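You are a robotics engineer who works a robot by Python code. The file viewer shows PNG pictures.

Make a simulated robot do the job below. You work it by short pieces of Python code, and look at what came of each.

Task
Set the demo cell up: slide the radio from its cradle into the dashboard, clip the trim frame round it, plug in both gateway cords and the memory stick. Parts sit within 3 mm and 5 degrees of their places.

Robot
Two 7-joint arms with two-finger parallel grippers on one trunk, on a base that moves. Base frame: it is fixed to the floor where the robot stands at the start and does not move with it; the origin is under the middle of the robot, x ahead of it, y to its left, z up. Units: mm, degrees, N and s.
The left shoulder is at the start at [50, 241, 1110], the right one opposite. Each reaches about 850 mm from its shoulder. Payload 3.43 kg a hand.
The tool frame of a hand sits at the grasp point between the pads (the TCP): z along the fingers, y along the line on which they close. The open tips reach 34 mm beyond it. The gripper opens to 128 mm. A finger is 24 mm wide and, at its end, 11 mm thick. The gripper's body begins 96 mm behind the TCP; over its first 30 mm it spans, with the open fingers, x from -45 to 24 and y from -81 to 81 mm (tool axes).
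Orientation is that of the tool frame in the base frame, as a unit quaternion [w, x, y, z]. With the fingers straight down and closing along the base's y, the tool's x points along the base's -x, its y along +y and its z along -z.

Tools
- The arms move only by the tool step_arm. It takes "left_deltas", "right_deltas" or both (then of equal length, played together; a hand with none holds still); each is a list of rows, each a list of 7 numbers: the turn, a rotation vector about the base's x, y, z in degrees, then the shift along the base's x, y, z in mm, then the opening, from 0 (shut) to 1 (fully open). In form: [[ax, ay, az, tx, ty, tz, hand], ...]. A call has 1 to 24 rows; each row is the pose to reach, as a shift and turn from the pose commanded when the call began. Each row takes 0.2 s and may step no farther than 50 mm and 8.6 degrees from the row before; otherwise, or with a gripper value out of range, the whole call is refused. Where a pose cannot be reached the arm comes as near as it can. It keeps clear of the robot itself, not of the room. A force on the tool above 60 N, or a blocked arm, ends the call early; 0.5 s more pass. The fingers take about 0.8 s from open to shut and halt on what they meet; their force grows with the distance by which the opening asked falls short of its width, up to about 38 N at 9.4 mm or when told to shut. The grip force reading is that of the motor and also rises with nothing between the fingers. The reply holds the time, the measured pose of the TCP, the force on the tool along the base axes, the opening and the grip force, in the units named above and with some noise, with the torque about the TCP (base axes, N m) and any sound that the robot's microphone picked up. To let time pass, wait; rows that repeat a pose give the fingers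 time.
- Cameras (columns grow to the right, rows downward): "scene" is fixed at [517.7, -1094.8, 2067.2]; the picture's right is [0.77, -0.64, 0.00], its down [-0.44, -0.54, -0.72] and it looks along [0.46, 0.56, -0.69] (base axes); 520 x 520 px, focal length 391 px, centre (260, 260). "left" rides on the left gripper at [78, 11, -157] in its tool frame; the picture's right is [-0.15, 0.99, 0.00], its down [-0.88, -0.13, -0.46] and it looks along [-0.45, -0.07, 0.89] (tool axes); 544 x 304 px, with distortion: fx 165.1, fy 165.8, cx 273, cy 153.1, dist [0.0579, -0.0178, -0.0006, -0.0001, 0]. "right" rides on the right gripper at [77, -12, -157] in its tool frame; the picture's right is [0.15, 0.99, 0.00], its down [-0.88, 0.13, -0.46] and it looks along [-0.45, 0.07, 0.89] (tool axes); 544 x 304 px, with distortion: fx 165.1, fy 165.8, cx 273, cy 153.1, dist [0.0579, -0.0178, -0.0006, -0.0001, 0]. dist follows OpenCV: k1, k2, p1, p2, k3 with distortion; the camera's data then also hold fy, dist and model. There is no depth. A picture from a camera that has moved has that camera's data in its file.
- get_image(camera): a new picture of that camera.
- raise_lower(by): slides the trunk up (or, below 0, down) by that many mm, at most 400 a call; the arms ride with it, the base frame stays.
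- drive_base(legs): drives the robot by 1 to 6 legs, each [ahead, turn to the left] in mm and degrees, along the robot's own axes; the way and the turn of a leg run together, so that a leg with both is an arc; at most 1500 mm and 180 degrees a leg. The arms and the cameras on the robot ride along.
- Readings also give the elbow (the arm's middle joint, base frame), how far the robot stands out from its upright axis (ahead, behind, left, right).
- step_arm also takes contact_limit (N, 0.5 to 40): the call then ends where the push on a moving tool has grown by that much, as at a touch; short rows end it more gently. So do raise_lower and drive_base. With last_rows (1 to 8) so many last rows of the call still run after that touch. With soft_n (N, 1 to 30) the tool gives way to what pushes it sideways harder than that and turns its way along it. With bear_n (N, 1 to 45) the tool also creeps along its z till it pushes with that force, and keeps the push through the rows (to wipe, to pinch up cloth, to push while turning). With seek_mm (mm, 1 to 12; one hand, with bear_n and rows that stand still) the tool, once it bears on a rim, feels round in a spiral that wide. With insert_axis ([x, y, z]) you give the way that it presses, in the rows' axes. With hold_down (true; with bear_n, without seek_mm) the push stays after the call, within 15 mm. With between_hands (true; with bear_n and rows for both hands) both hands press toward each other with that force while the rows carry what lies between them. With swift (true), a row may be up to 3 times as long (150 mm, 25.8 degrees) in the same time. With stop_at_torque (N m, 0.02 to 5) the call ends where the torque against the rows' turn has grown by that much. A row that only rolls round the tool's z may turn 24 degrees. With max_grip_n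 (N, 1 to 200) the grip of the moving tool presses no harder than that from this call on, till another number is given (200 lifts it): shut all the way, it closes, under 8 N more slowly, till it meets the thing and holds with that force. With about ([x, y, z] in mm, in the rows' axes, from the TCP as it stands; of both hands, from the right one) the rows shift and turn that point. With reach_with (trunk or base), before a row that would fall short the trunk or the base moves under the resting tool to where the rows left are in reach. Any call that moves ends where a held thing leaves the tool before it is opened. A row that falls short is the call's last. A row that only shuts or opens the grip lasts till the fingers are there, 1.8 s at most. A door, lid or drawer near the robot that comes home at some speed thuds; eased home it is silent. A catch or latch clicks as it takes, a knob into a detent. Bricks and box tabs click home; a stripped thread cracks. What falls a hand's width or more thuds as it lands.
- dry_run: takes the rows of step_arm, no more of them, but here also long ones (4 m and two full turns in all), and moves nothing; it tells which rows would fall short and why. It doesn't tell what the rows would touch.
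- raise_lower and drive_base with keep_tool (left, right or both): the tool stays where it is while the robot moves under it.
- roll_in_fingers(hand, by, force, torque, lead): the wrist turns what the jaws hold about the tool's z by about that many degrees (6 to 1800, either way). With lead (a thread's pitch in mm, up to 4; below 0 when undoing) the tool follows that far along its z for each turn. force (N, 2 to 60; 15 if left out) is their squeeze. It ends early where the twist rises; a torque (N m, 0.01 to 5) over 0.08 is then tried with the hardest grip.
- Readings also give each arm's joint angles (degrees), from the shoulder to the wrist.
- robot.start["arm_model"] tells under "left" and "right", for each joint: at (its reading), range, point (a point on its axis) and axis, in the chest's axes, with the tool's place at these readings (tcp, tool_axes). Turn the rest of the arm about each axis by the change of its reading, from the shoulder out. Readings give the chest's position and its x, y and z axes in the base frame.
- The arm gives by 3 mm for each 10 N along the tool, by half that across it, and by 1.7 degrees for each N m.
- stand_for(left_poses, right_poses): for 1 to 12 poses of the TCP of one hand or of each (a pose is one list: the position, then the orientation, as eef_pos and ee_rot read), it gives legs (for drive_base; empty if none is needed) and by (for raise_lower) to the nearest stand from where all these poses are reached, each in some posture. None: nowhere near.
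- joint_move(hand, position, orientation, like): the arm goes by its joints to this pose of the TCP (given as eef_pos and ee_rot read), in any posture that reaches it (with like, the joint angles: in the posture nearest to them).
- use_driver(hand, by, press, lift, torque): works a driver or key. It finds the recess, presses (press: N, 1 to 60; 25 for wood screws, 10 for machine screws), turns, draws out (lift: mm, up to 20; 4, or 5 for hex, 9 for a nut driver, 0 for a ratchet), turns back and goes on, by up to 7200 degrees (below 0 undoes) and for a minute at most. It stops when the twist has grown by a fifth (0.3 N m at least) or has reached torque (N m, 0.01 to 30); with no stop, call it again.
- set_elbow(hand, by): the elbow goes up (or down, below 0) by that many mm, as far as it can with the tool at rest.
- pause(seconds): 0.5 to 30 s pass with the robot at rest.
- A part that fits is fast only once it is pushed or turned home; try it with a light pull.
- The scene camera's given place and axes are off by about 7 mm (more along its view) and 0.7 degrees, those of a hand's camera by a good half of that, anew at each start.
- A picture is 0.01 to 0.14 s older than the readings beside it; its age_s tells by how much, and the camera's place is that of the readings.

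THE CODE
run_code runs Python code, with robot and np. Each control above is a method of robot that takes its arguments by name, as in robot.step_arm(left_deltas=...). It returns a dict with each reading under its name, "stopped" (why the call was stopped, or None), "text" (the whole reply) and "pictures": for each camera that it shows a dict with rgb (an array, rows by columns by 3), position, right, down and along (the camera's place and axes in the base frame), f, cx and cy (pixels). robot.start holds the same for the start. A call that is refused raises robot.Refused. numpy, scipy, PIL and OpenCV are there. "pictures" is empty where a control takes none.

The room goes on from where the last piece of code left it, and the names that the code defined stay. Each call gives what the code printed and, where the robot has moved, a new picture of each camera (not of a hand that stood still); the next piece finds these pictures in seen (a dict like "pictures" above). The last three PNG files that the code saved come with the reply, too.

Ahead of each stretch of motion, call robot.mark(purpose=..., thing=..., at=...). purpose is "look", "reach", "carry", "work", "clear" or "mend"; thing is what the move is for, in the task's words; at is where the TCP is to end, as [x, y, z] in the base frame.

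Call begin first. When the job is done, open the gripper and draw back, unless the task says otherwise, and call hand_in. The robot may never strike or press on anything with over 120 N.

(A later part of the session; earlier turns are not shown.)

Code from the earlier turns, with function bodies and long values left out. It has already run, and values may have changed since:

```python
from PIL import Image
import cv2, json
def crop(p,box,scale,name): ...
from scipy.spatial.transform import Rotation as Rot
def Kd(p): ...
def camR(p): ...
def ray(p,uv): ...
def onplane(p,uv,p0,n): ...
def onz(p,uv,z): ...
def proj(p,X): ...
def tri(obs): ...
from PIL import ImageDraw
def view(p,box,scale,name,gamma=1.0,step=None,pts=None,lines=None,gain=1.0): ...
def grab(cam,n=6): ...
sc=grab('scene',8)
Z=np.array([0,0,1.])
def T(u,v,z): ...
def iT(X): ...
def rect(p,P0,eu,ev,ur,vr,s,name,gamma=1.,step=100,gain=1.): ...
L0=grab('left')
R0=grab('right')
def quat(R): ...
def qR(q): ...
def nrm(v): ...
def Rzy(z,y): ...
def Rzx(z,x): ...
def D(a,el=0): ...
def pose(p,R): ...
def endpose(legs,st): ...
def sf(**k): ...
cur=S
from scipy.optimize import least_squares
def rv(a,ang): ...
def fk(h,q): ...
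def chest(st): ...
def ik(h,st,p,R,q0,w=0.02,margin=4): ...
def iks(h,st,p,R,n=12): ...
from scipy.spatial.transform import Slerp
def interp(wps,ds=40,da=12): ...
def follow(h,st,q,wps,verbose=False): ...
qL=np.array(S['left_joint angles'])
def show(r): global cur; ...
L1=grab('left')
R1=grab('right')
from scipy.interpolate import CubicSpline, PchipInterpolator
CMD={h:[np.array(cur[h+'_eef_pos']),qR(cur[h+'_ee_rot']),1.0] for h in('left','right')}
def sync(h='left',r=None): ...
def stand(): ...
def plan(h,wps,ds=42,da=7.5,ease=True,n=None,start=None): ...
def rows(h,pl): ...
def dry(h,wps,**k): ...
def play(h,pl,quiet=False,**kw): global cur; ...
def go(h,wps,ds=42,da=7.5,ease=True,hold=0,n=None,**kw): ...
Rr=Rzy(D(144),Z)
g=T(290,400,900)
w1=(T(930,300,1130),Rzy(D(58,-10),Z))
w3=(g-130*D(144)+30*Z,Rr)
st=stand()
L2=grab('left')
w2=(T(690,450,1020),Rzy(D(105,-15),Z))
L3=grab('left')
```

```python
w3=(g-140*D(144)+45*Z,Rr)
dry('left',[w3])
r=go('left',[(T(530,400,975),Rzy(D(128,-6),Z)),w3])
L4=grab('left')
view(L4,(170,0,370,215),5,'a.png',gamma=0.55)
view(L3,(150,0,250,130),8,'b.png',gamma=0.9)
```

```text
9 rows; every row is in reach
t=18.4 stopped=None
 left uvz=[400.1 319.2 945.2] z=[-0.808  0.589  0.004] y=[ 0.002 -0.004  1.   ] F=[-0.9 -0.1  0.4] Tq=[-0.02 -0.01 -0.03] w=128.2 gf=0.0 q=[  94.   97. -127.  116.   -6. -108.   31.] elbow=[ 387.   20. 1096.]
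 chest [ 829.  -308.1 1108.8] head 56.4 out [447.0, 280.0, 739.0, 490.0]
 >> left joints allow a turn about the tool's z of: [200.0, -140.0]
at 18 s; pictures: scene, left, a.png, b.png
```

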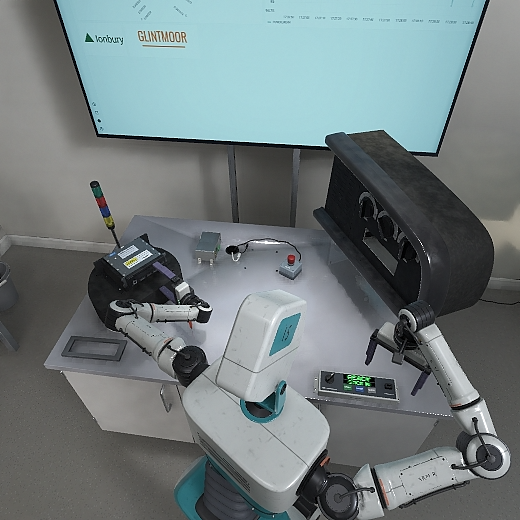

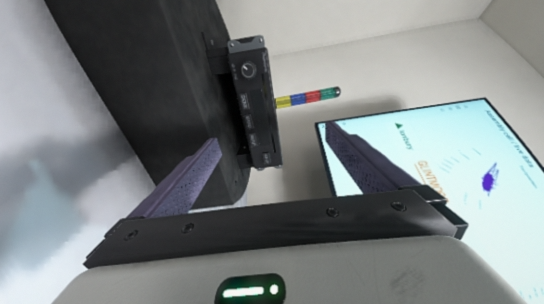

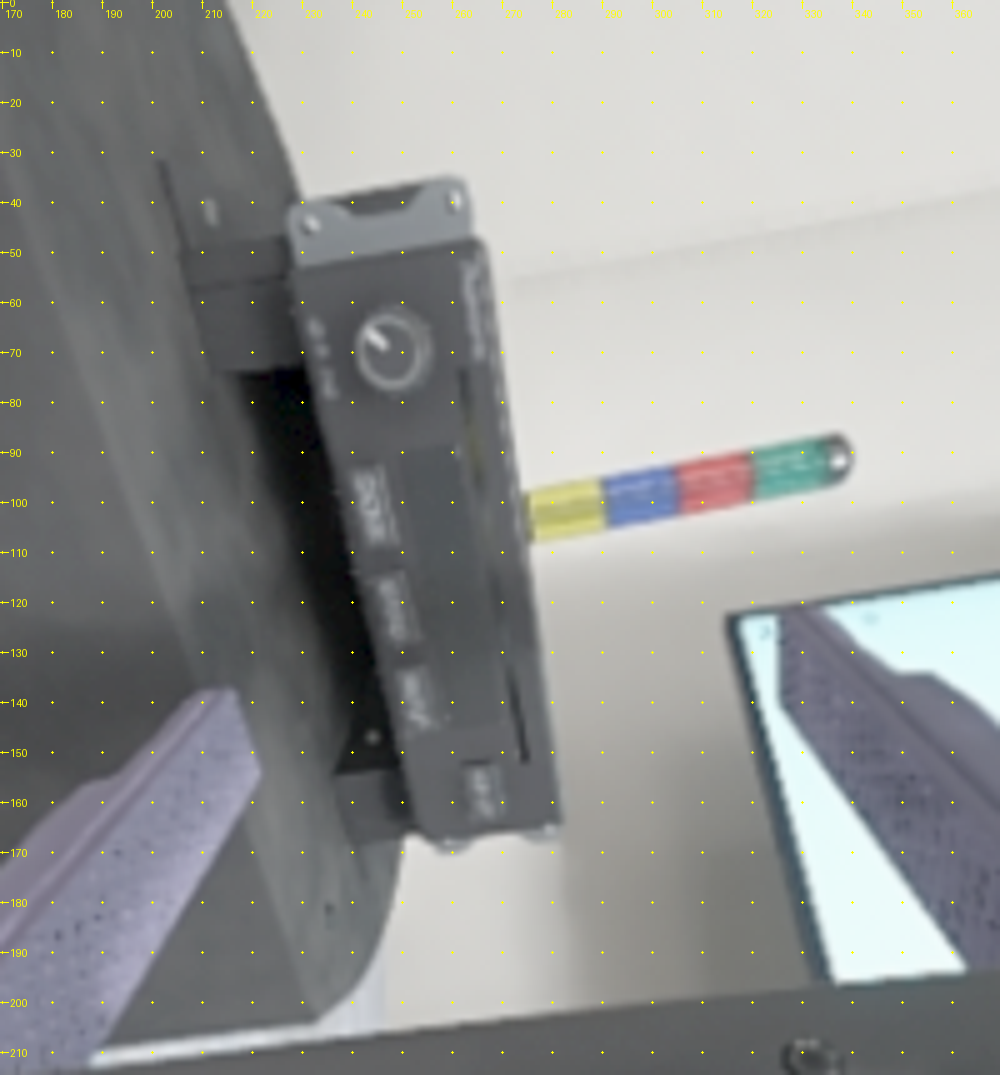

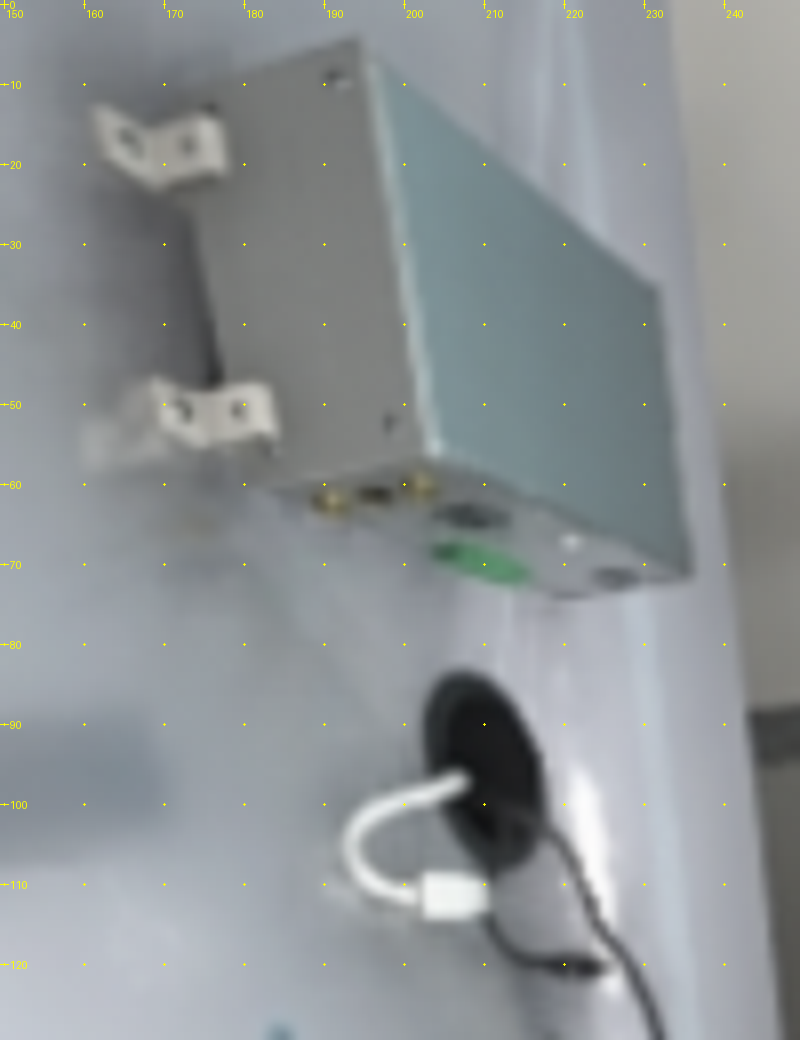

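```python
for n,a,b in [('knob',(248,69.5),(134.5,281.7)),('src',(243.5,101),(142,278.5)),('band',(248,121),(149,274.3)),('mute',(252.5,139),(155,270.3)),('ej',(265.5,157.5),(161.5,263)),('TL',(266.5,47.5),(126,278.5)),('TR',(282,163.5),(163.5,256.5)),('tower',(339.5,91),(94.5,183)),('screw',(211.5,42),(119.3,288.8)),('hole',(235.3,181.3),(172.2,270))]:
    X,e=tri([(L4,a),(sc,b)]);print(n,iT(X),'depth,lat',((X-g)@D(144)).round(1),((X-g)@D(54)).round(1),e)
rect(L4,g*[1,1,0]-15*D(144),D(54),Z,(-150,150),(820,980),4,'a.png',gamma=0.5,step=20)
rect(sc,g*[1,1,0]+940*Z,D(54),D(144),(-150,150),(-80,200),3.5,'b.png',gamma=0.5,step=20)
```

```text
knob [290.58 303.21 924.35] depth,lat -57.4 -78.0 [array([0.9, 1.5]), array([-0.3,  0.4])]
src [304.97 339.21 907.73] depth,lat -47.8 -40.4 [array([0.6, 1.1]), array([-0.3,  0.3])]
band [323.89 364.25 908.  ] depth,lat -48.4 -9.0 [array([0.9, 2.3]), array([-0.8,  0.5])]
mute [340.23 390.58 907.89] depth,lat -46.2 21.9 [array([0.6, 2.3]), array([-0.9,  0.4])]
ej [360.25 423.32 922.23] depth,lat -43.1 60.2 [array([0.2, 2.1]), array([-0.9,  0.2])]
TL [266.33 294.   950.62] depth,lat -43.2 -99.7 [array([0.3, 0.5]), array([-0.1,  0.1])]
TR [369.76 436.19 949.16] depth,lat -43.3 76.2 [array([0.1, 1.9]), array([-0.8,  0.1])]
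tower [  59.61  605.32 1170.81] depth,lat 307.1 30.7 [array([0.2, 0.9]), array([-0.7,  0.3])]
screw [213.36 305.17 869.88] depth,lat 6.3 -121.8 [array([0.4, 0.5]), array([-0.1,  0.2])]
hole [388.1  448.81 859.74] depth,lat -50.7 97.1 [array([-0.2,  2.3]), array([-1.,  0.])]
at 18 s; pictures: a.png, b.png
```

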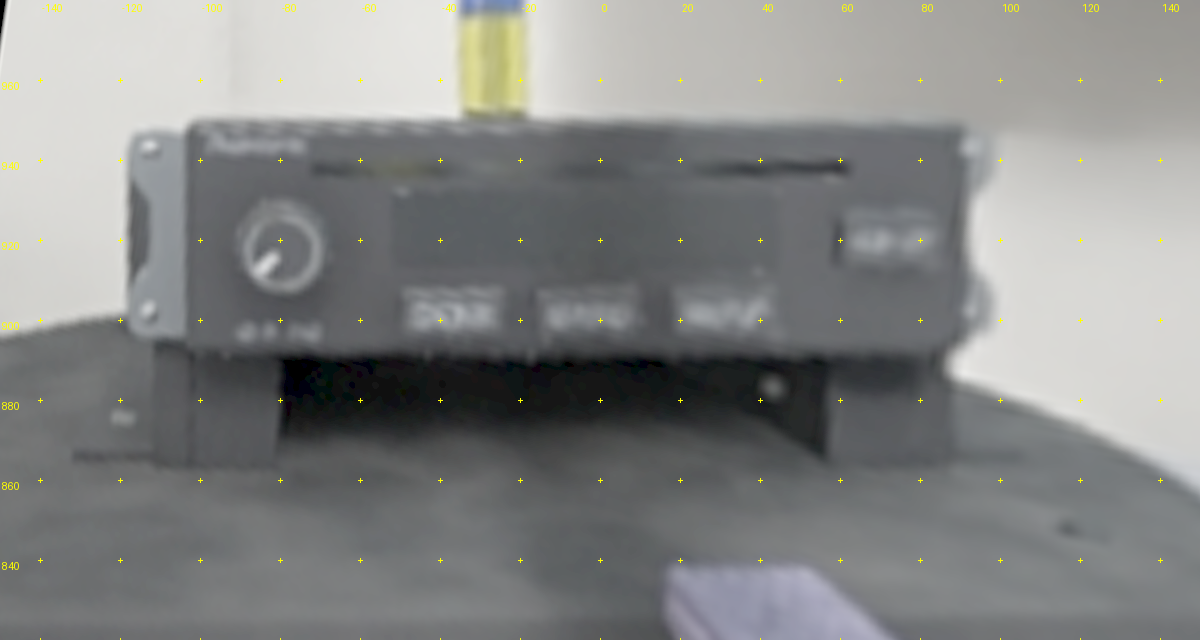

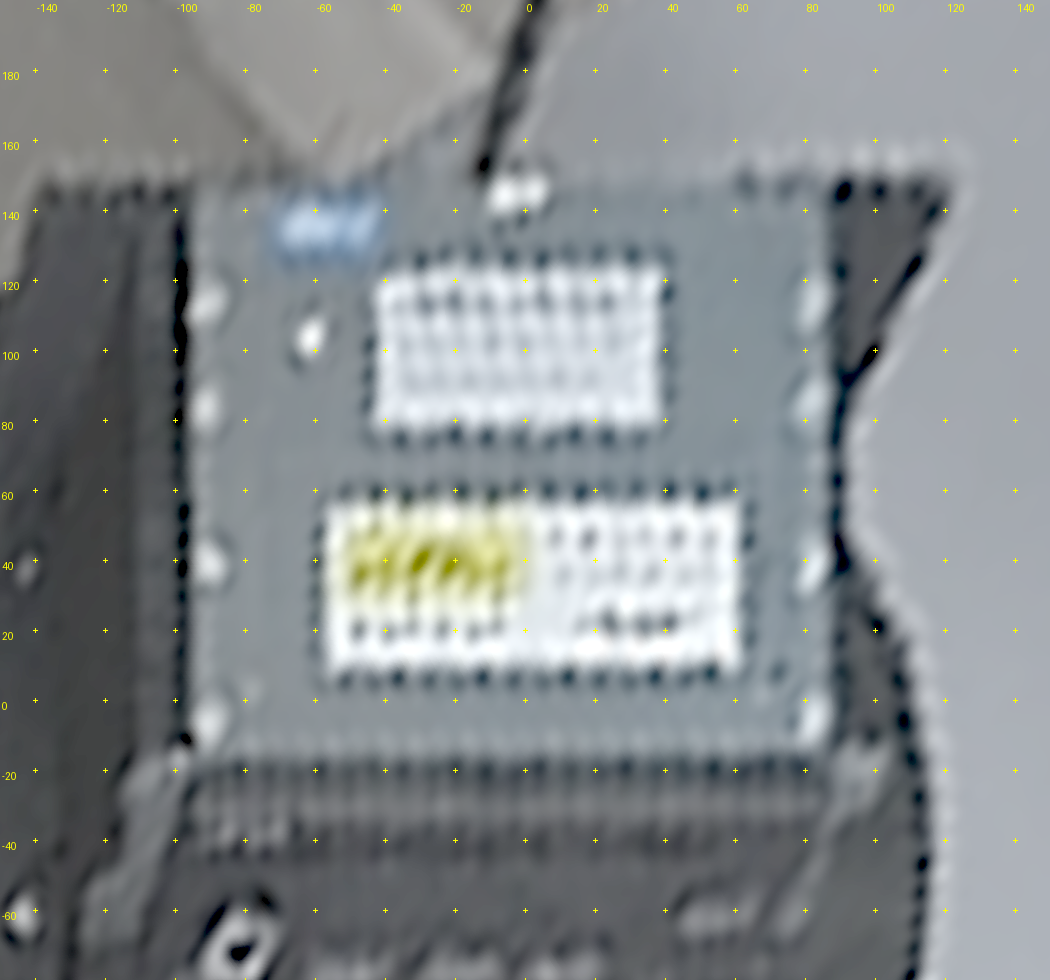

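```python
def toolpts(P,h='left',r=None):
    r=r or cur;return np.array(r[h+'_eef_pos'])+np.array(P,float)@qR(r[h+'_ee_rot']).T
def fl(w,h='left',r=None): return [toolpts([[12,s*w/2,-60],[12,s*w/2,34],[-12,s*w/2,34],[-12,s*w/2,-60]],h,r) for s in(1,-1)]+[toolpts([[12,s*w/2,34],[12,s*(w/2+11),34]],h,r) for s in (1,-1)]
view(L4,(150,105,400,225),5,'a.png',gamma=0.7,lines=fl(128.2))
Rt=qR(cur['left_ee_rot']);print(Rt.T@(L4['position']-cur['left_eef_pos']),Rt.T@camR(L4))
rect(L4,g*[1,1,0]-43*D(144),D(54),Z,(-150,150),(840,980),4,'b.png',gamma=0.5,step=10)
s4=grab('scene',4)
view(s4,(130,250,220,330),12,'c.png',gamma=0.7,lines=fl(128.2))
```

```text
[  77.45    9.89 -158.31] [[-0.15 -0.88 -0.45]
 [ 0.99 -0.13 -0.07]
 [-0.   -0.46  0.89]]
at 18 s; pictures: a.png, b.png, c.png
```

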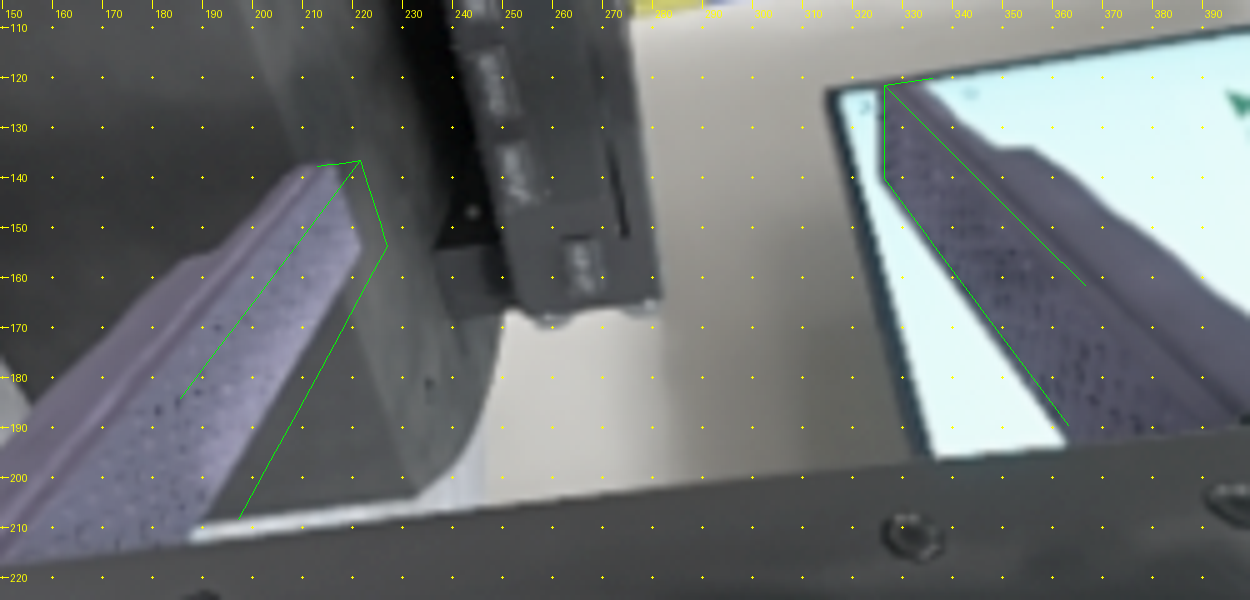

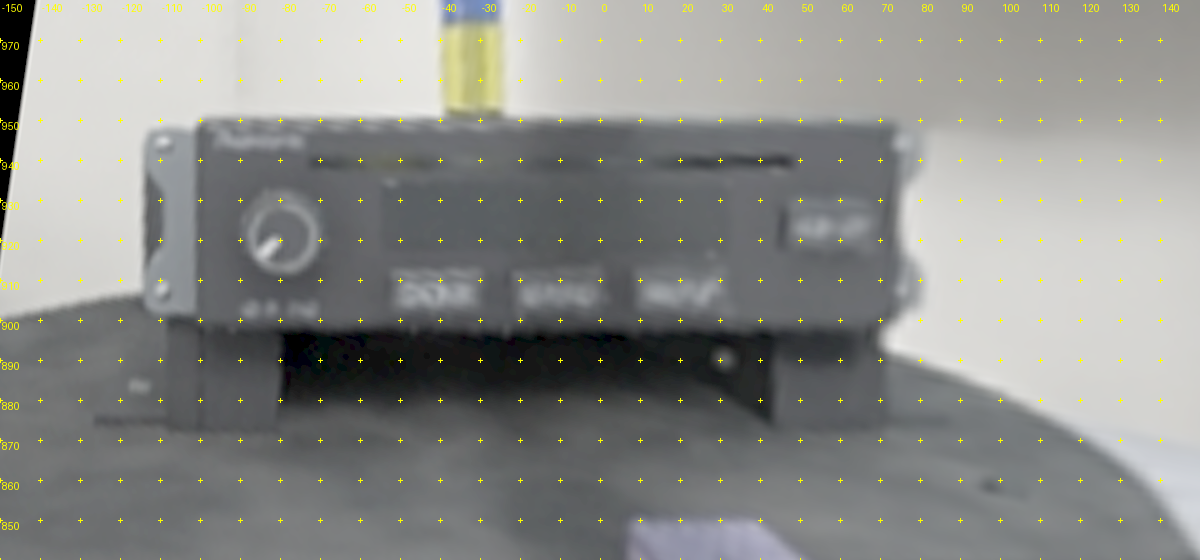

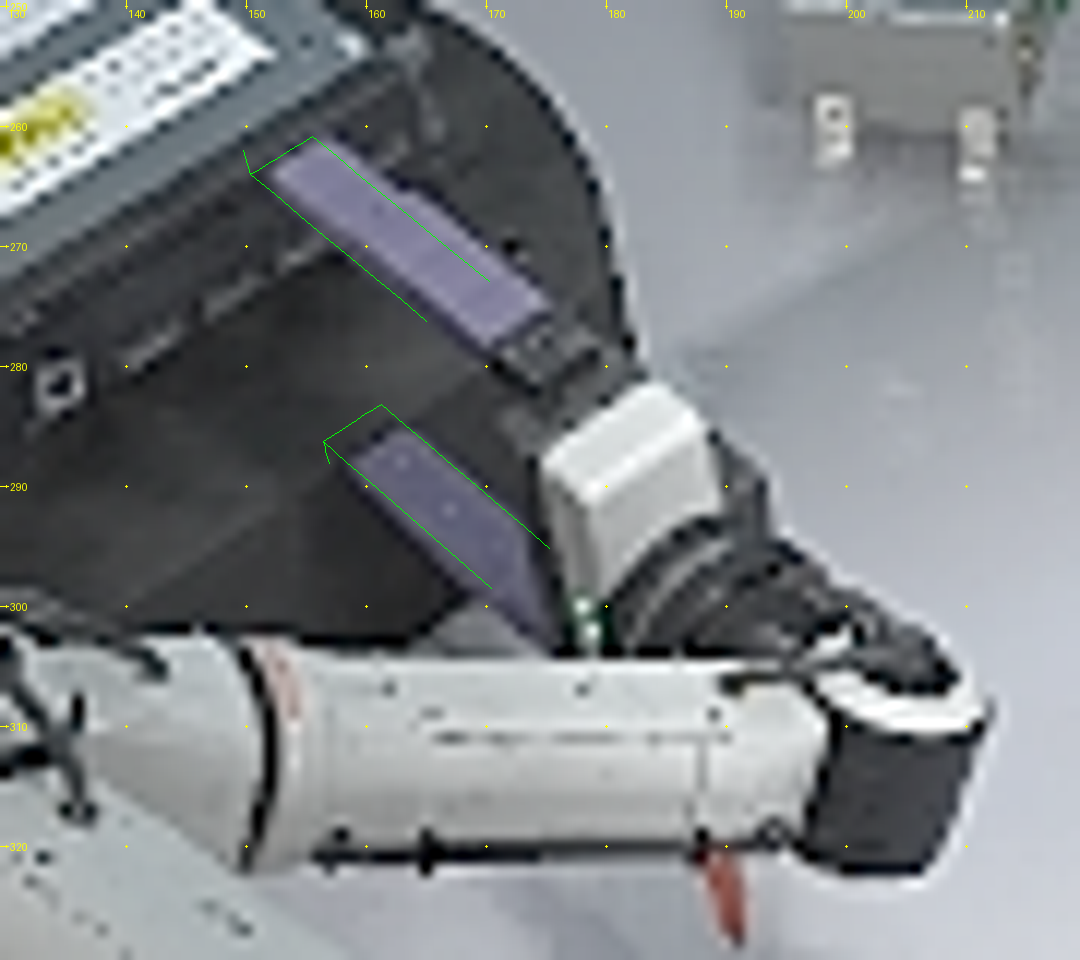

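```python
def tiles(items,name,r=9,s=14,cols=5,gamma=0.7):
    W=(2*r+1)*s;n=len(items);im=Image.new('RGB',(cols*W,-(-n//cols)*W));d=ImageDraw.Draw(im)
    for i,(lab,p,uv) in enumerate(items):
        M=np.array([[1/s,0,uv[0]-(W-1)/2/s],[0,1/s,uv[1]-(W-1)/2/s]])
        a=cv2.warpAffine(p['rgb'],M,(W,W),flags=cv2.INTER_CUBIC|cv2.WARP_INVERSE_MAP).astype(float)
        a=(a-a.min())/(a.max()-a.min()+1e-6);a=(a**gamma*255).astype(np.uint8)
        x,y=(i%cols)*W,(i//cols)*W;im.paste(Image.fromarray(a),(x,y));c=W//2
        d.line([(x+c-4,y+c),(x+c+4,y+c)],fill=(255,0,0));d.line([(x+c,y+c-4),(x+c,y+c+4)],fill=(255,0,0))
        for k in range(-r,r+1):
            if k: d.point([(x+c+k*s,y+c),(x+c,y+c+k*s)],fill=(255,255,0))
        d.text((x+2,y+2),'%s %.1f,%.1f'%(lab,uv[0],uv[1]),fill=(255,255,0));d.rectangle([x,y,x+W,y+W],outline=(0,0,0))
    im.save(name)
PIC=dict(sc=sc,L0=L0,L1=L1,L2=L2,L3=L3,L4=L4,R0=R0,R1=R1)
OBS={
'FL':dict(sc=(43.2,364),L0=(251.7,107.5),R0=(352,103.5)),
't1':dict(sc=(60.5,354),L0=(252.8,128.5),R0=(341.5,126.5)),
't2':dict(sc=(70.7,335.5),L0=(272,142.3),R0=(353.5,147)),
't3':dict(sc=(127,340),L0=(239,183),R0=(295,180.5)),
't4':dict(sc=(119,359.3),L0=(221,172.5),R0=(281,163.5)),
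'gFR':dict(sc=(213.7,251.5),L1=(485.3,148.2),L3=(203.5,56.5)),
'gFL':dict(sc=(194.7,250),L1=(517,130.5),L3=(194.8,5)),
'gBR':dict(sc=(219.7,232.5),L1=(494.5,175.3),L3=(236,71.3)),
'gBL':dict(sc=(201.7,231),L1=(524,160.7),L3=(232,35.5)),
'gs1':dict(L1=(469,135),L3=(172.6,50.8)),
'gs2':dict(L1=(488.8,124),L3=(165.5,16.8)),
'dot1':dict(sc=(244.7,267.5),L1=(417.2,160.7),L3=(184.8,130.3)),
'slFB':dict(L2=(275.5,132.5),sc=(361.7,240)),
'slFT':dict(L2=(300,130),sc=(365,226.5)),
'tvL':dict(L4=(314.2,122),sc=(96.5,137)),
'tvR':dict(L2=(521,67),sc=(438,156)),
'stick':dict(L1=(443.3,36.5),sc=(189.5,319.5)),
'estop':dict(L2=(143,18),sc=(291,256.8)),
'knob':dict(L4=(248,69.5),sc=(134.5,281.7)),
'tower':dict(L4=(338.5,91),sc=(94.5,183)),
'screw':dict(L4=(211.5,42),sc=(119.3,288.8)),
'hole':dict(L4=(235.3,181.3),sc=(172.2,270)),
'FR':dict(sc=(455,415),R1=(210,159)),
'pBL':dict(sc=(319.5,369.5),L1=(255,127),R1=(349,128)),
'pFL':dict(sc=(318.5,390.5),L1=(237,110),R1=(342,100)),
'pBR':dict(sc=(394.5,378.5),R1=(268,161)),
'pFR':dict(sc=(397,400),R1=(256,138)),
}
it=[(k+' '+c,PIC[c],uv) for k,o in OBS.items() for c,uv in o.items()]
print(len(it))
tiles(it[15:40],'a.png');tiles(it[40:65],'b.png')
```

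```text
66
at 18 s; pictures: a.png, b.png
```

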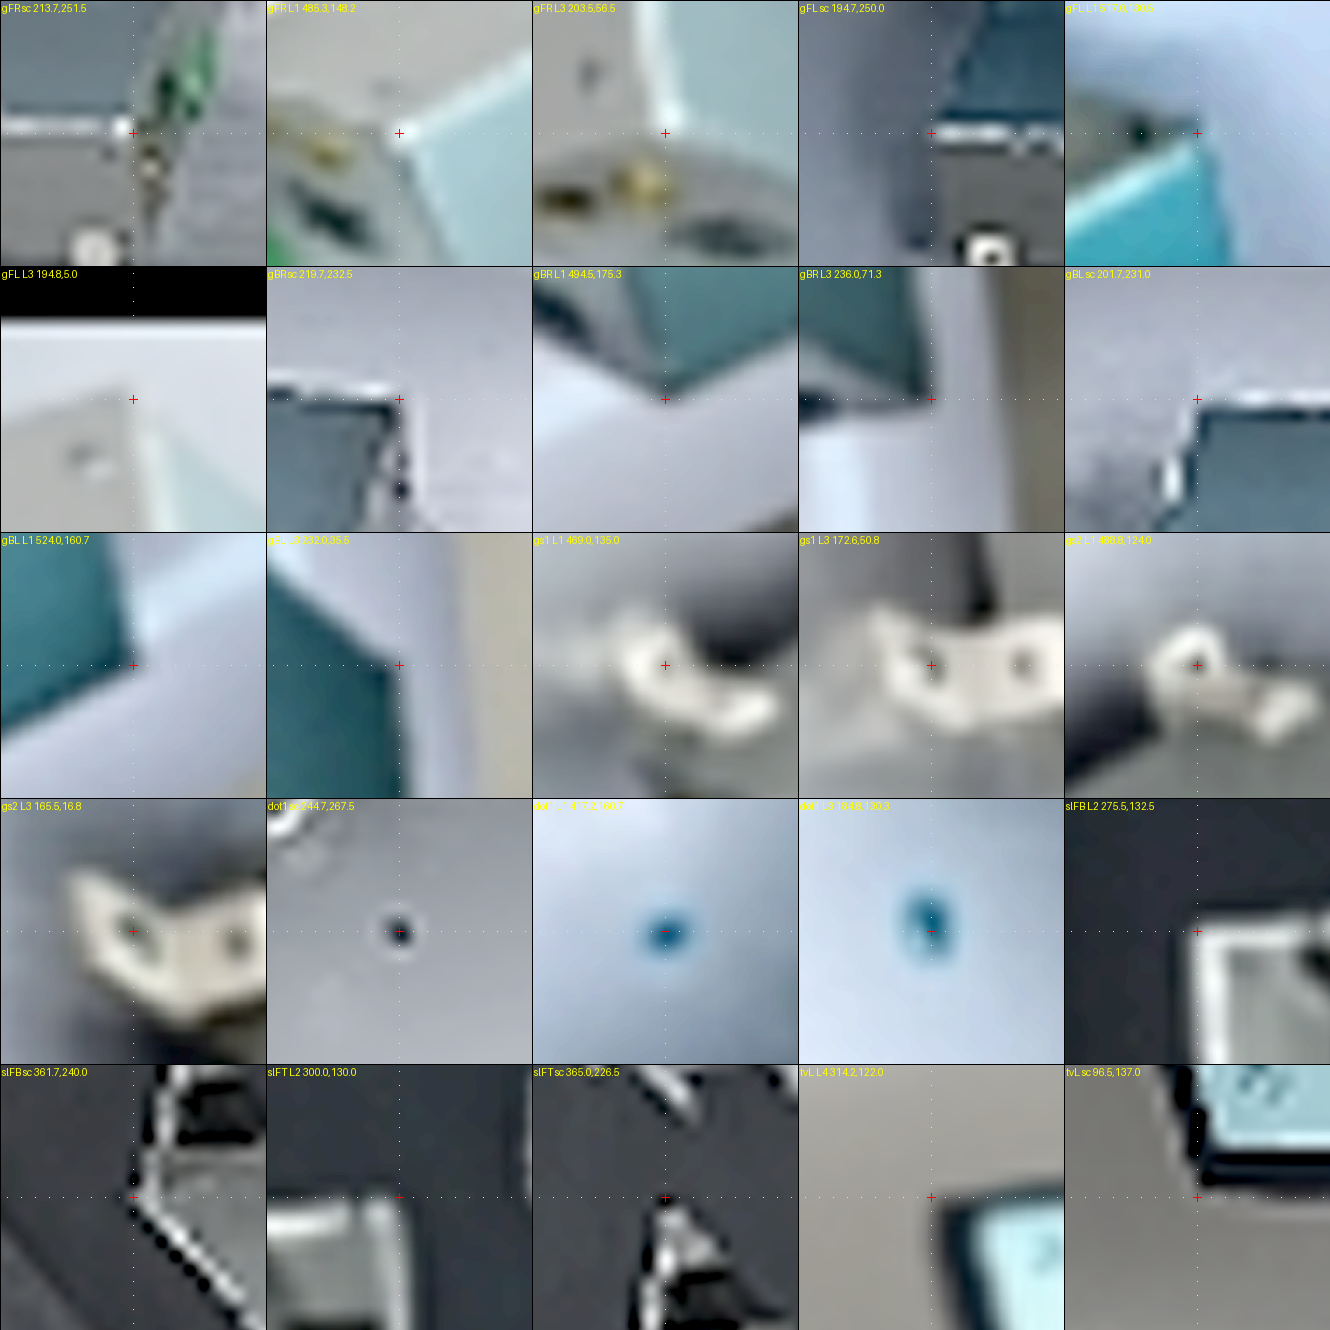

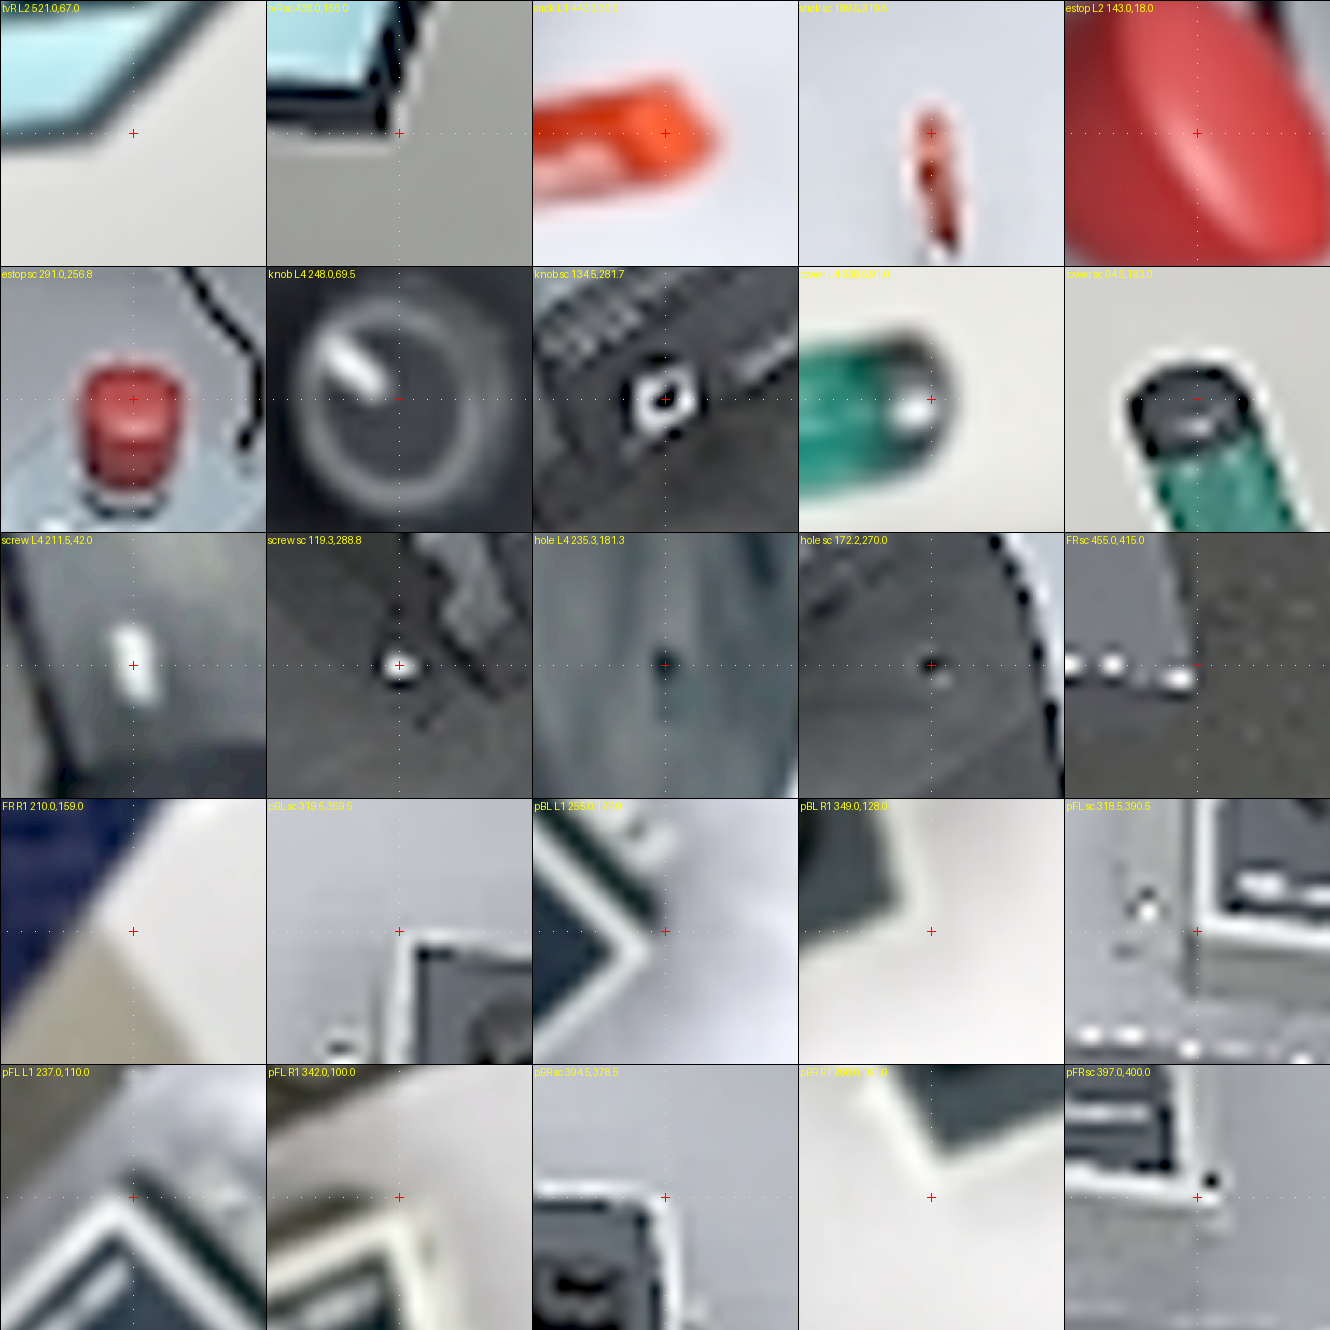

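```python
def upd(**k):
    for n,o in k.items(): OBS.setdefault(n,{}).update(o)
del OBS['FR'],OBS['pFR']
upd(gFL=dict(L3=(194.6,4.2)),gBR=dict(sc=(219.6,232.6),L3=(236.2,71.8)),gBL=dict(sc=(201.9,231.4),L1=(524.4,160.8)),dot1=dict(L1=(417.3,160.9),L3=(184.6,130.0),sc=(244.8,267.6)),
 slFB=dict(L2=(275.2,131.9)),slFT=dict(L2=(300.3,129.9)),tvL=dict(L4=(317,123),sc=(97.2,133.7)),tvR=dict(L2=(517,66),sc=(435.3,152.7)),estop=dict(L2=(144.8,17.3),sc=(290.9,257)),knob=dict(L4=(247.4,69.9)),tower=dict(L4=(339.7,91),sc=(94.1,183.3)),
 pBL=dict(sc=(320.7,370.4),L1=(251.4,128.3),R1=(347,126.6)),pFL=dict(sc=(319.8,389.2),L1=(235.9,112.3),R1=(341.3,102.8)),pBR=dict(sc=(393.2,378.9),R1=(268.8,158.7)))
r4=cur
KN=[('L4',toolpts([12,65,34]),(324.6,121),.7),('L4',toolpts([-12,65,34]),(324.8,141),.7),('L4',toolpts([12,-65,34]),(216.3,137),.7),('L4',toolpts([-12,-65,34]),(221.3,154),.7),
    ('sc',toolpts([12,-65,34]),(158.5,288.2),.7),('sc',toolpts([-12,-65,34]),(162.8,285.2),.7),('sc',toolpts([12,73,34]),(152,263.7),.7),('sc',toolpts([-12,73,34]),(156.7,260.8),.7)]
CAL={'s':np.zeros(6),'L':np.zeros(6),'R':np.zeros(6)}
def corr(p,c,extra=None):
    if isinstance(c,str): c=CAL[c]
    if extra is not None: c=c+extra
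    R=camR(p);q=dict(p);q['position']=np.array(p['position'])+R@c[3:];R2=R@Rot.from_rotvec(np.radians(c[:3])).as_matrix()
    q['right'],q['down'],q['along']=R2.T;return q
def pj(p,X):
    c=(np.atleast_2d(X)-p['position'])@camR(p);K,d=Kd(p);x=c[:,0]/c[:,2];y=c[:,1]/c[:,2];r2=x*x+y*y;k=1+d[0]*r2+d[1]*r2*r2
    return np.c_[K[0,0]*(x*k+2*d[2]*x*y+d[3]*(r2+2*x*x))+K[0,2],K[1,1]*(y*k+d[2]*(r2+2*y*y)+2*d[3]*x*y)+K[1,2]]
def BA(verbose=True):
    global PT,CP
    names=[n for n in OBS if len(OBS[n])>1];pics=list(PIC)
    X0=np.array([tri([(corr(PIC[c],c[0]),uv) for c,uv in OBS[n].items()])[0] for n in names])
    per={c:([i for i,n in enumerate(names) if c in OBS[n]],np.array([OBS[n][c] for n in names if c in OBS[n]])) for c in pics}
    def unpack(x): return {k:x[6*i:6*i+6] for i,k in enumerate('sLR')},x[18:18+6*len(pics)].reshape(-1,6),x[18+6*len(pics):].reshape(-1,3)
    def f(x):
        C,E,X=unpack(x);res=[C['s']/[.5,.5,.5,5,5,10],C['L']/[.3,.3,.3,3,3,5],C['R']/[.3,.3,.3,3,3,5],(E/[.06,.06,.06,.5,.5,.5]).ravel()]
        for j,c in enumerate(pics):
            p=corr(PIC[c],C[c[0]],E[j]);idx,uv=per[c]
            if idx: res.append(((pj(p,X[idx])-uv)/0.35).ravel())
            for cc,Xk,uvk,sg in KN:
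                if cc==c: res.append((pj(p,Xk)[0]-uvk)/sg)
        return np.concatenate(res)
    s=least_squares(f,np.r_[CAL['s'],CAL['L'],CAL['R'],np.zeros(6*len(pics)),X0.ravel()],loss='soft_l1',f_scale=2,x_scale='jac')
    C,E,X=unpack(s.x);CAL.update(C);PT=dict(zip(names,X));CP={c:corr(PIC[c],c[0],E[j]) for j,c in enumerate(pics)}
    sd=np.sqrt(np.diag(np.linalg.inv(s.jac.T@s.jac)))
    print('cost',round(s.cost,1),{k:v.round(2) for k,v in C.items()},'sd',sd[:18].round(2))
    if verbose:
        for n in names: print(n,iT(PT[n]).round(1),{c:(pj(CP[c],PT[n])[0]-uv).round(1).tolist() for c,uv in OBS[n].items()})
        for cc,Xk,uvk,sg in KN: print(cc,(pj(CP[cc],Xk)[0]-uvk).round(1),end=';')
BA()
for n,a,b in [('knob',(247.4,69.9),(134.5,281.7)),('src',(243.5,101),(142,278.5)),('band',(248,121),(149,274.3)),('mute',(252.5,139),(155,270.3)),('ej',(265.5,157.5),(161.5,263)),('TL',(266.5,47.5),(126,278.5)),('TR',(282,163.5),(163.5,256.5)),('screw',(211.5,42),(119.3,288.8)),('hole',(235.3,181.3),(172.2,270))]:
    X,e=tri([(CP['L4'],a),(CP['sc'],b)]);print(n,iT(X),'depth,lat',((X-g)@D(144)).round(1),((X-g)@D(54)).round(1),e)
```

```text
cost 584.2 {'s': array([ -0.07,   0.17,   0.2 , -13.79,  -5.66,   2.07]), 'L': array([-0.23, -0.  ,  0.07,  4.72, -0.96,  5.22]), 'R': array([-0.03,  0.09, -0.1 ,  1.33,  0.14, -1.01])} sd [0.17 0.19 0.1  5.26 4.36 2.59 0.13 0.12 0.1  0.83 0.85 1.02 0.22 0.23 0.22 2.28 2.18 2.51]
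FL [ -6.8   3.9 755.4] {'sc': [-0.3, 0.1], 'L0': [0.2, 0.1], 'R0': [-0.2, 0.1]}
t1 [ 47.5  46.8 767.4] {'sc': [0.3, 0.2], 'L0': [-0.2, 0.1], 'R0': [0.4, -0.1]}
t2 [ 45.6 132.  769.5] {'sc': [-0.1, -0.0], 'L0': [0.1, 0.1], 'R0': [-0.1, -0.1]}
t3 [275.1 140.6 767.5] {'sc': [-0.2, 0.1], 'L0': [0.4, 0.3], 'R0': [-0.3, -0.1]}
t4 [277.5  53.7 765.2] {'sc': [0.1, 0.3], 'L0': [-0.1, -0.1], 'R0': [0.3, 0.3]}
gFR [529.1 617.5 836.5] {'sc': [0.1, 0.2], 'L1': [-0.1, 0.1], 'L3': [0.1, -0.2]}
gFL [435.  628.2 827.4] {'sc': [0.1, -0.2], 'L1': [0.1, -0.1], 'L3': [-0.1, 0.1]}
gBR [526.9 763.2 829.7] {'sc': [0.1, 0.1], 'L1': [0.0, 0.2], 'L3': [-0.0, -0.1]}
gBL [437.9 764.8 829.7] {'sc': [0.2, -0.3], 'L1': [-0.0, -0.3], 'L3': [0.0, 0.0]}
gs1 [513.9 604.8 774.6] {'L1': [0.0, 0.1], 'L3': [-0.0, -0.0]}
gs2 [456.9 603.  776.3] {'L1': [-0.0, -0.2], 'L3': [0.1, 0.0]}
dot1 [673.5 606.9 761.2] {'sc': [-0.2, -0.1], 'L1': [-0.1, 0.1], 'L3': [-0.0, 0.0]}
slFB [1157.4  501.8 1074.5] {'L2': [0.2, -0.3], 'sc': [0.1, 0.6]}
slFT [1156.6  500.  1145.1] {'L2': [0.1, -0.1], 'sc': [0.0, 0.1]}
tvL [-112.2 1017.5 1183.4] {'L4': [0.0, 0.1], 'sc': [-0.1, 0.0]}
tvR [1009.5  464.6 1459.9] {'L2': [-0.1, 0.3], 'sc': [-98.4, -0.7]}
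stick [509.1 240.2 808.7] {'L1': [0.1, 0.0], 'sc': [0.1, 0.2]}
estop [887.9 603.3 857.6] {'L2': [0.1, -0.1], 'sc': [0.1, 0.2]}
knob [280.9 311.5 925.9] {'L4': [-0.0, -0.1], 'sc': [0.1, -0.2]}
tower [  54.9  609.5 1174.8] {'L4': [-0.1, -0.2], 'sc': [0.2, -0.1]}
screw [202.5 314.  871.1] {'L4': [-0.1, -0.1], 'sc': [0.1, -0.4]}
hole [383.2 449.9 865.2] {'L4': [-0.0, 0.1], 'sc': [-0.3, -0.0]}
pBL [1036.3   86.1  795.3] {'sc': [0.1, 0.2], 'L1': [0.1, 0.5], 'R1': [0.1, -0.3]}
pFL [1034.4   14.5  792.4] {'sc': [0.0, -0.1], 'L1': [-0.0, -0.3], 'R1': [-0.0, 0.2]}
pBR [1292.7   86.   794.8] {'sc': [-0.2, -0.0], 'R1': [-0.2, 0.0]}
L4 [0.1 0.1];L4 [-0.  -0.7];L4 [-0.4 -0.2];L4 [0.4 0.3];sc [ 0.1 -0.4];sc [ 0.6 -0.6];sc [0.2 0.1];sc [ 0.6 -0.2];knob [280.78 311.16 925.73] depth,lat -44.8 -77.3 [array([-0.2, -0.4]), array([ 0.1, -0.1])]
src [296.43 346.41 909.91] depth,lat -36.7 -39.6 [array([-0.4, -0.8]), array([ 0.2, -0.2])]
band [316.4  370.66 910.68] depth,lat -38.6 -8.2 [array([0.1, 0.4]), array([-0.1,  0.1])]
mute [333.81 395.78 911.23] depth,lat -37.9 22.3 [array([0.1, 0.3]), array([-0.1,  0.1])]
ej [354.93 426.8  926.37] depth,lat -36.8 59.9 [array([0. , 0.1]), array([-0.,  0.])]
TL [257.38 300.51 953.8 ] depth,lat -32.1 -99.7 [array([-0.7, -1.4]), array([ 0.3, -0.3])]
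TR [364.74 439.1  953.46] depth,lat -37.5 75.6 [array([ 0. , -0.1]), array([0., 0.])]
screw [202.48 313.21 870.76] depth,lat 19.8 -121.7 [array([-0.5, -0.6]), array([ 0.1, -0.2])]
hole [383.7  449.85 865.23] depth,lat -46.5 95.4 [array([-0. ,  0.4]), array([-0.2,  0. ])]
at 18 s; pictures: none, as the robot has not moved
```

```python
del OBS['tvR'];BA(False)
print({n:iT(PT[n]).round(1) for n in('FL','dot1','t1','t2','t3','t4','slFB','slFT','stick')})
for n,a,b in [('knob',(247.4,69.9),(134.5,281.7)),('src',(243.5,101),(142,278.5)),('band',(248,121),(149,274.3)),('mute',(252.5,139),(155,270.3)),('ej',(265.5,157.5),(161.5,263)),('TL',(266.5,47.5),(126,278.5)),('TR',(282,163.5),(163.5,256.5)),('screw',(211.5,42),(119.3,288.8)),('hole',(235.3,181.3),(172.2,270))]:
    X,e=tri([(CP['L4'],a),(CP['sc'],b)]);print(n,iT(X),'depth,lat',((X-g)@D(144)).round(1),((X-g)@D(54)).round(1),e)
rect(CP['L4'],g*[1,1,0]-35*D(144),D(54),Z,(-150,150),(840,980),4,'a.png',gamma=0.5,step=10)
rect(CP['sc'],g*[1,1,0]+952*Z,D(54),D(144),(-150,150),(-80,200),3.5,'b.png',gamma=0.5,step=20)
```

```text
cost 16.2 {'s': array([ 0.02, -0.22,  0.32, -1.61, -2.17,  3.38]), 'L': array([-0.26, -0.01, -0.02,  4.51, -1.24,  4.03]), 'R': array([-0.03,  0.08, -0.14,  0.87,  0.03, -1.5 ])} sd [0.15 0.14 0.1  3.85 3.94 2.52 0.13 0.11 0.1  0.82 0.84 1.01 0.22 0.22 0.22 2.25 2.17 2.47]
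{'FL': array([ -6.6,   3. , 756.1]), 'dot1': array([673.3, 605.8, 761.4]), 't1': array([ 47.6,  46. , 768. ]), 't2': array([ 45.6, 131.2, 770.2]), 't3': array([275.5, 140.3, 767.5]), 't4': array([278.1,  53.4, 765.1]), 'slFB': array([1158.3,  502.2, 1073.3]), 'slFT': array([1157.6,  500.4, 1144.1]), 'stick': array([511. , 237.8, 811.4])}
knob [281.38 310.7  925.69] depth,lat -45.5 -77.3 [array([-0.1, -0.1]), array([ 0., -0.])]
src [296.81 346.15 909.78] depth,lat -37.2 -39.6 [array([-0.3, -0.6]), array([ 0.2, -0.1])]
band [316.73 370.52 910.52] depth,lat -39.0 -8.1 [array([0.2, 0.5]), array([-0.2,  0.1])]
mute [334.13 395.71 911.07] depth,lat -38.2 22.5 [array([0.1, 0.4]), array([-0.2,  0.1])]
ej [355.34 426.7  926.29] depth,lat -37.2 60.0 [array([0. , 0.2]), array([-0.1,  0. ])]
TL [258.07 300.01 953.76] depth,lat -32.9 -99.7 [array([-0.6, -1.1]), array([ 0.2, -0.3])]
TR [365.27 438.9  953.46] depth,lat -38.0 75.7 [array([0. , 0.1]), array([-0.,  0.])]
screw [202.23 313.23 870.33] depth,lat 20.0 -121.8 [array([-0.4, -0.4]), array([ 0.1, -0.1])]
hole [383.96 449.94 865.  ] depth,lat -46.7 95.6 [array([-0. ,  0.3]), array([-0.1,  0. ])]
at 18 s; pictures: a.png, b.png
```

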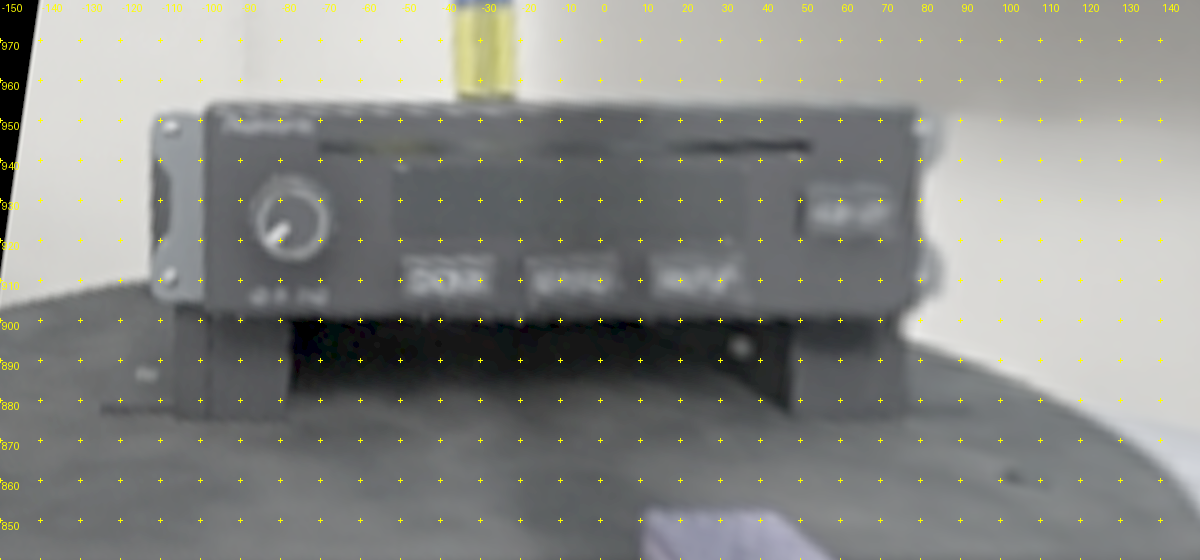

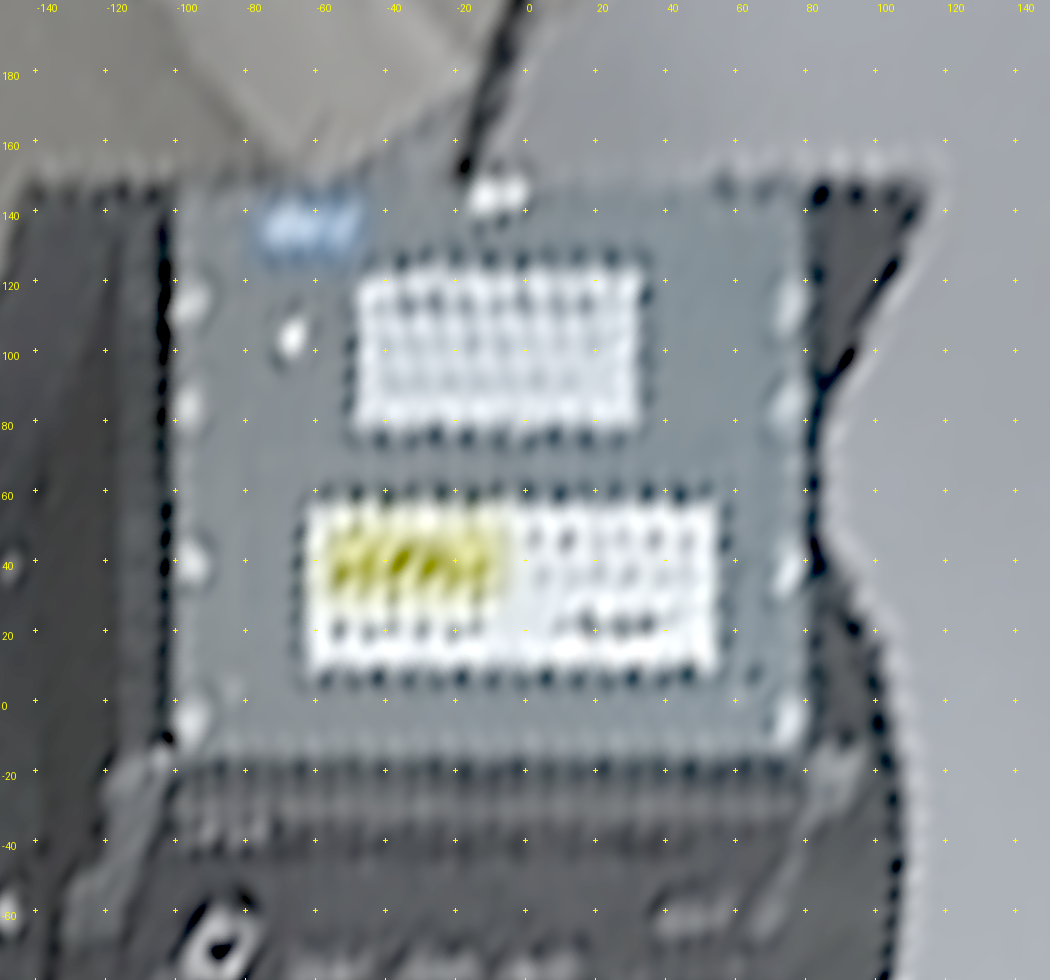

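```python
for uv in [(184.5,287.5),(160,305.5),(140,319.5)]:
    X=onz(CP['sc'],uv,760);print((X-g)@D(144),(X-g)@D(54))
RF=g*[1,1,0]-35*D(144)-10*D(54)+927.5*Z
robot.mark(purpose='reach',thing='radio',at=[float(x) for x in RF+28*D(144)])
r=go('left',[(RF-48*D(144),Rr,66/128)],ds=20,hold=1)
L5=grab('left');PIC['L5']=L5;r5=cur
rect(corr(L5,'L'),RF,D(54),Z,(-150,150),(-80,60),4,'a.png',gamma=0.5,step=10)
view(corr(L5,'L'),(170,0,370,215),5,'b.png',gamma=0.55,lines=fl(cur['left_width']+2))
```

```text
-80.68372393317927 118.00640673261037
-85.94145915948133 -20.052934331694026
-86.8533983011915 -122.32698953868615
t=19.9 stopped=None
 left uvz=[350.6 342.5 928.3] z=[-0.81   0.587 -0.003] y=[-0.003  0.001  1.   ] F=[ 0.6 -0.1 -0.2] Tq=[-0.04  0.01  0.01] w=65.6 gf=0.1 q=[  92.   99. -127.  106.   -6.  -97.   33.] elbow=[ 383.    9. 1095.]
 chest [ 829.  -308.3 1108.8] head 56.4 out [446.0, 280.0, 794.0, 490.0]
 >> left joints allow a turn about the tool's z of: [210.0, -140.0]
at 20 s; pictures: scene, left, a.png, b.png
```

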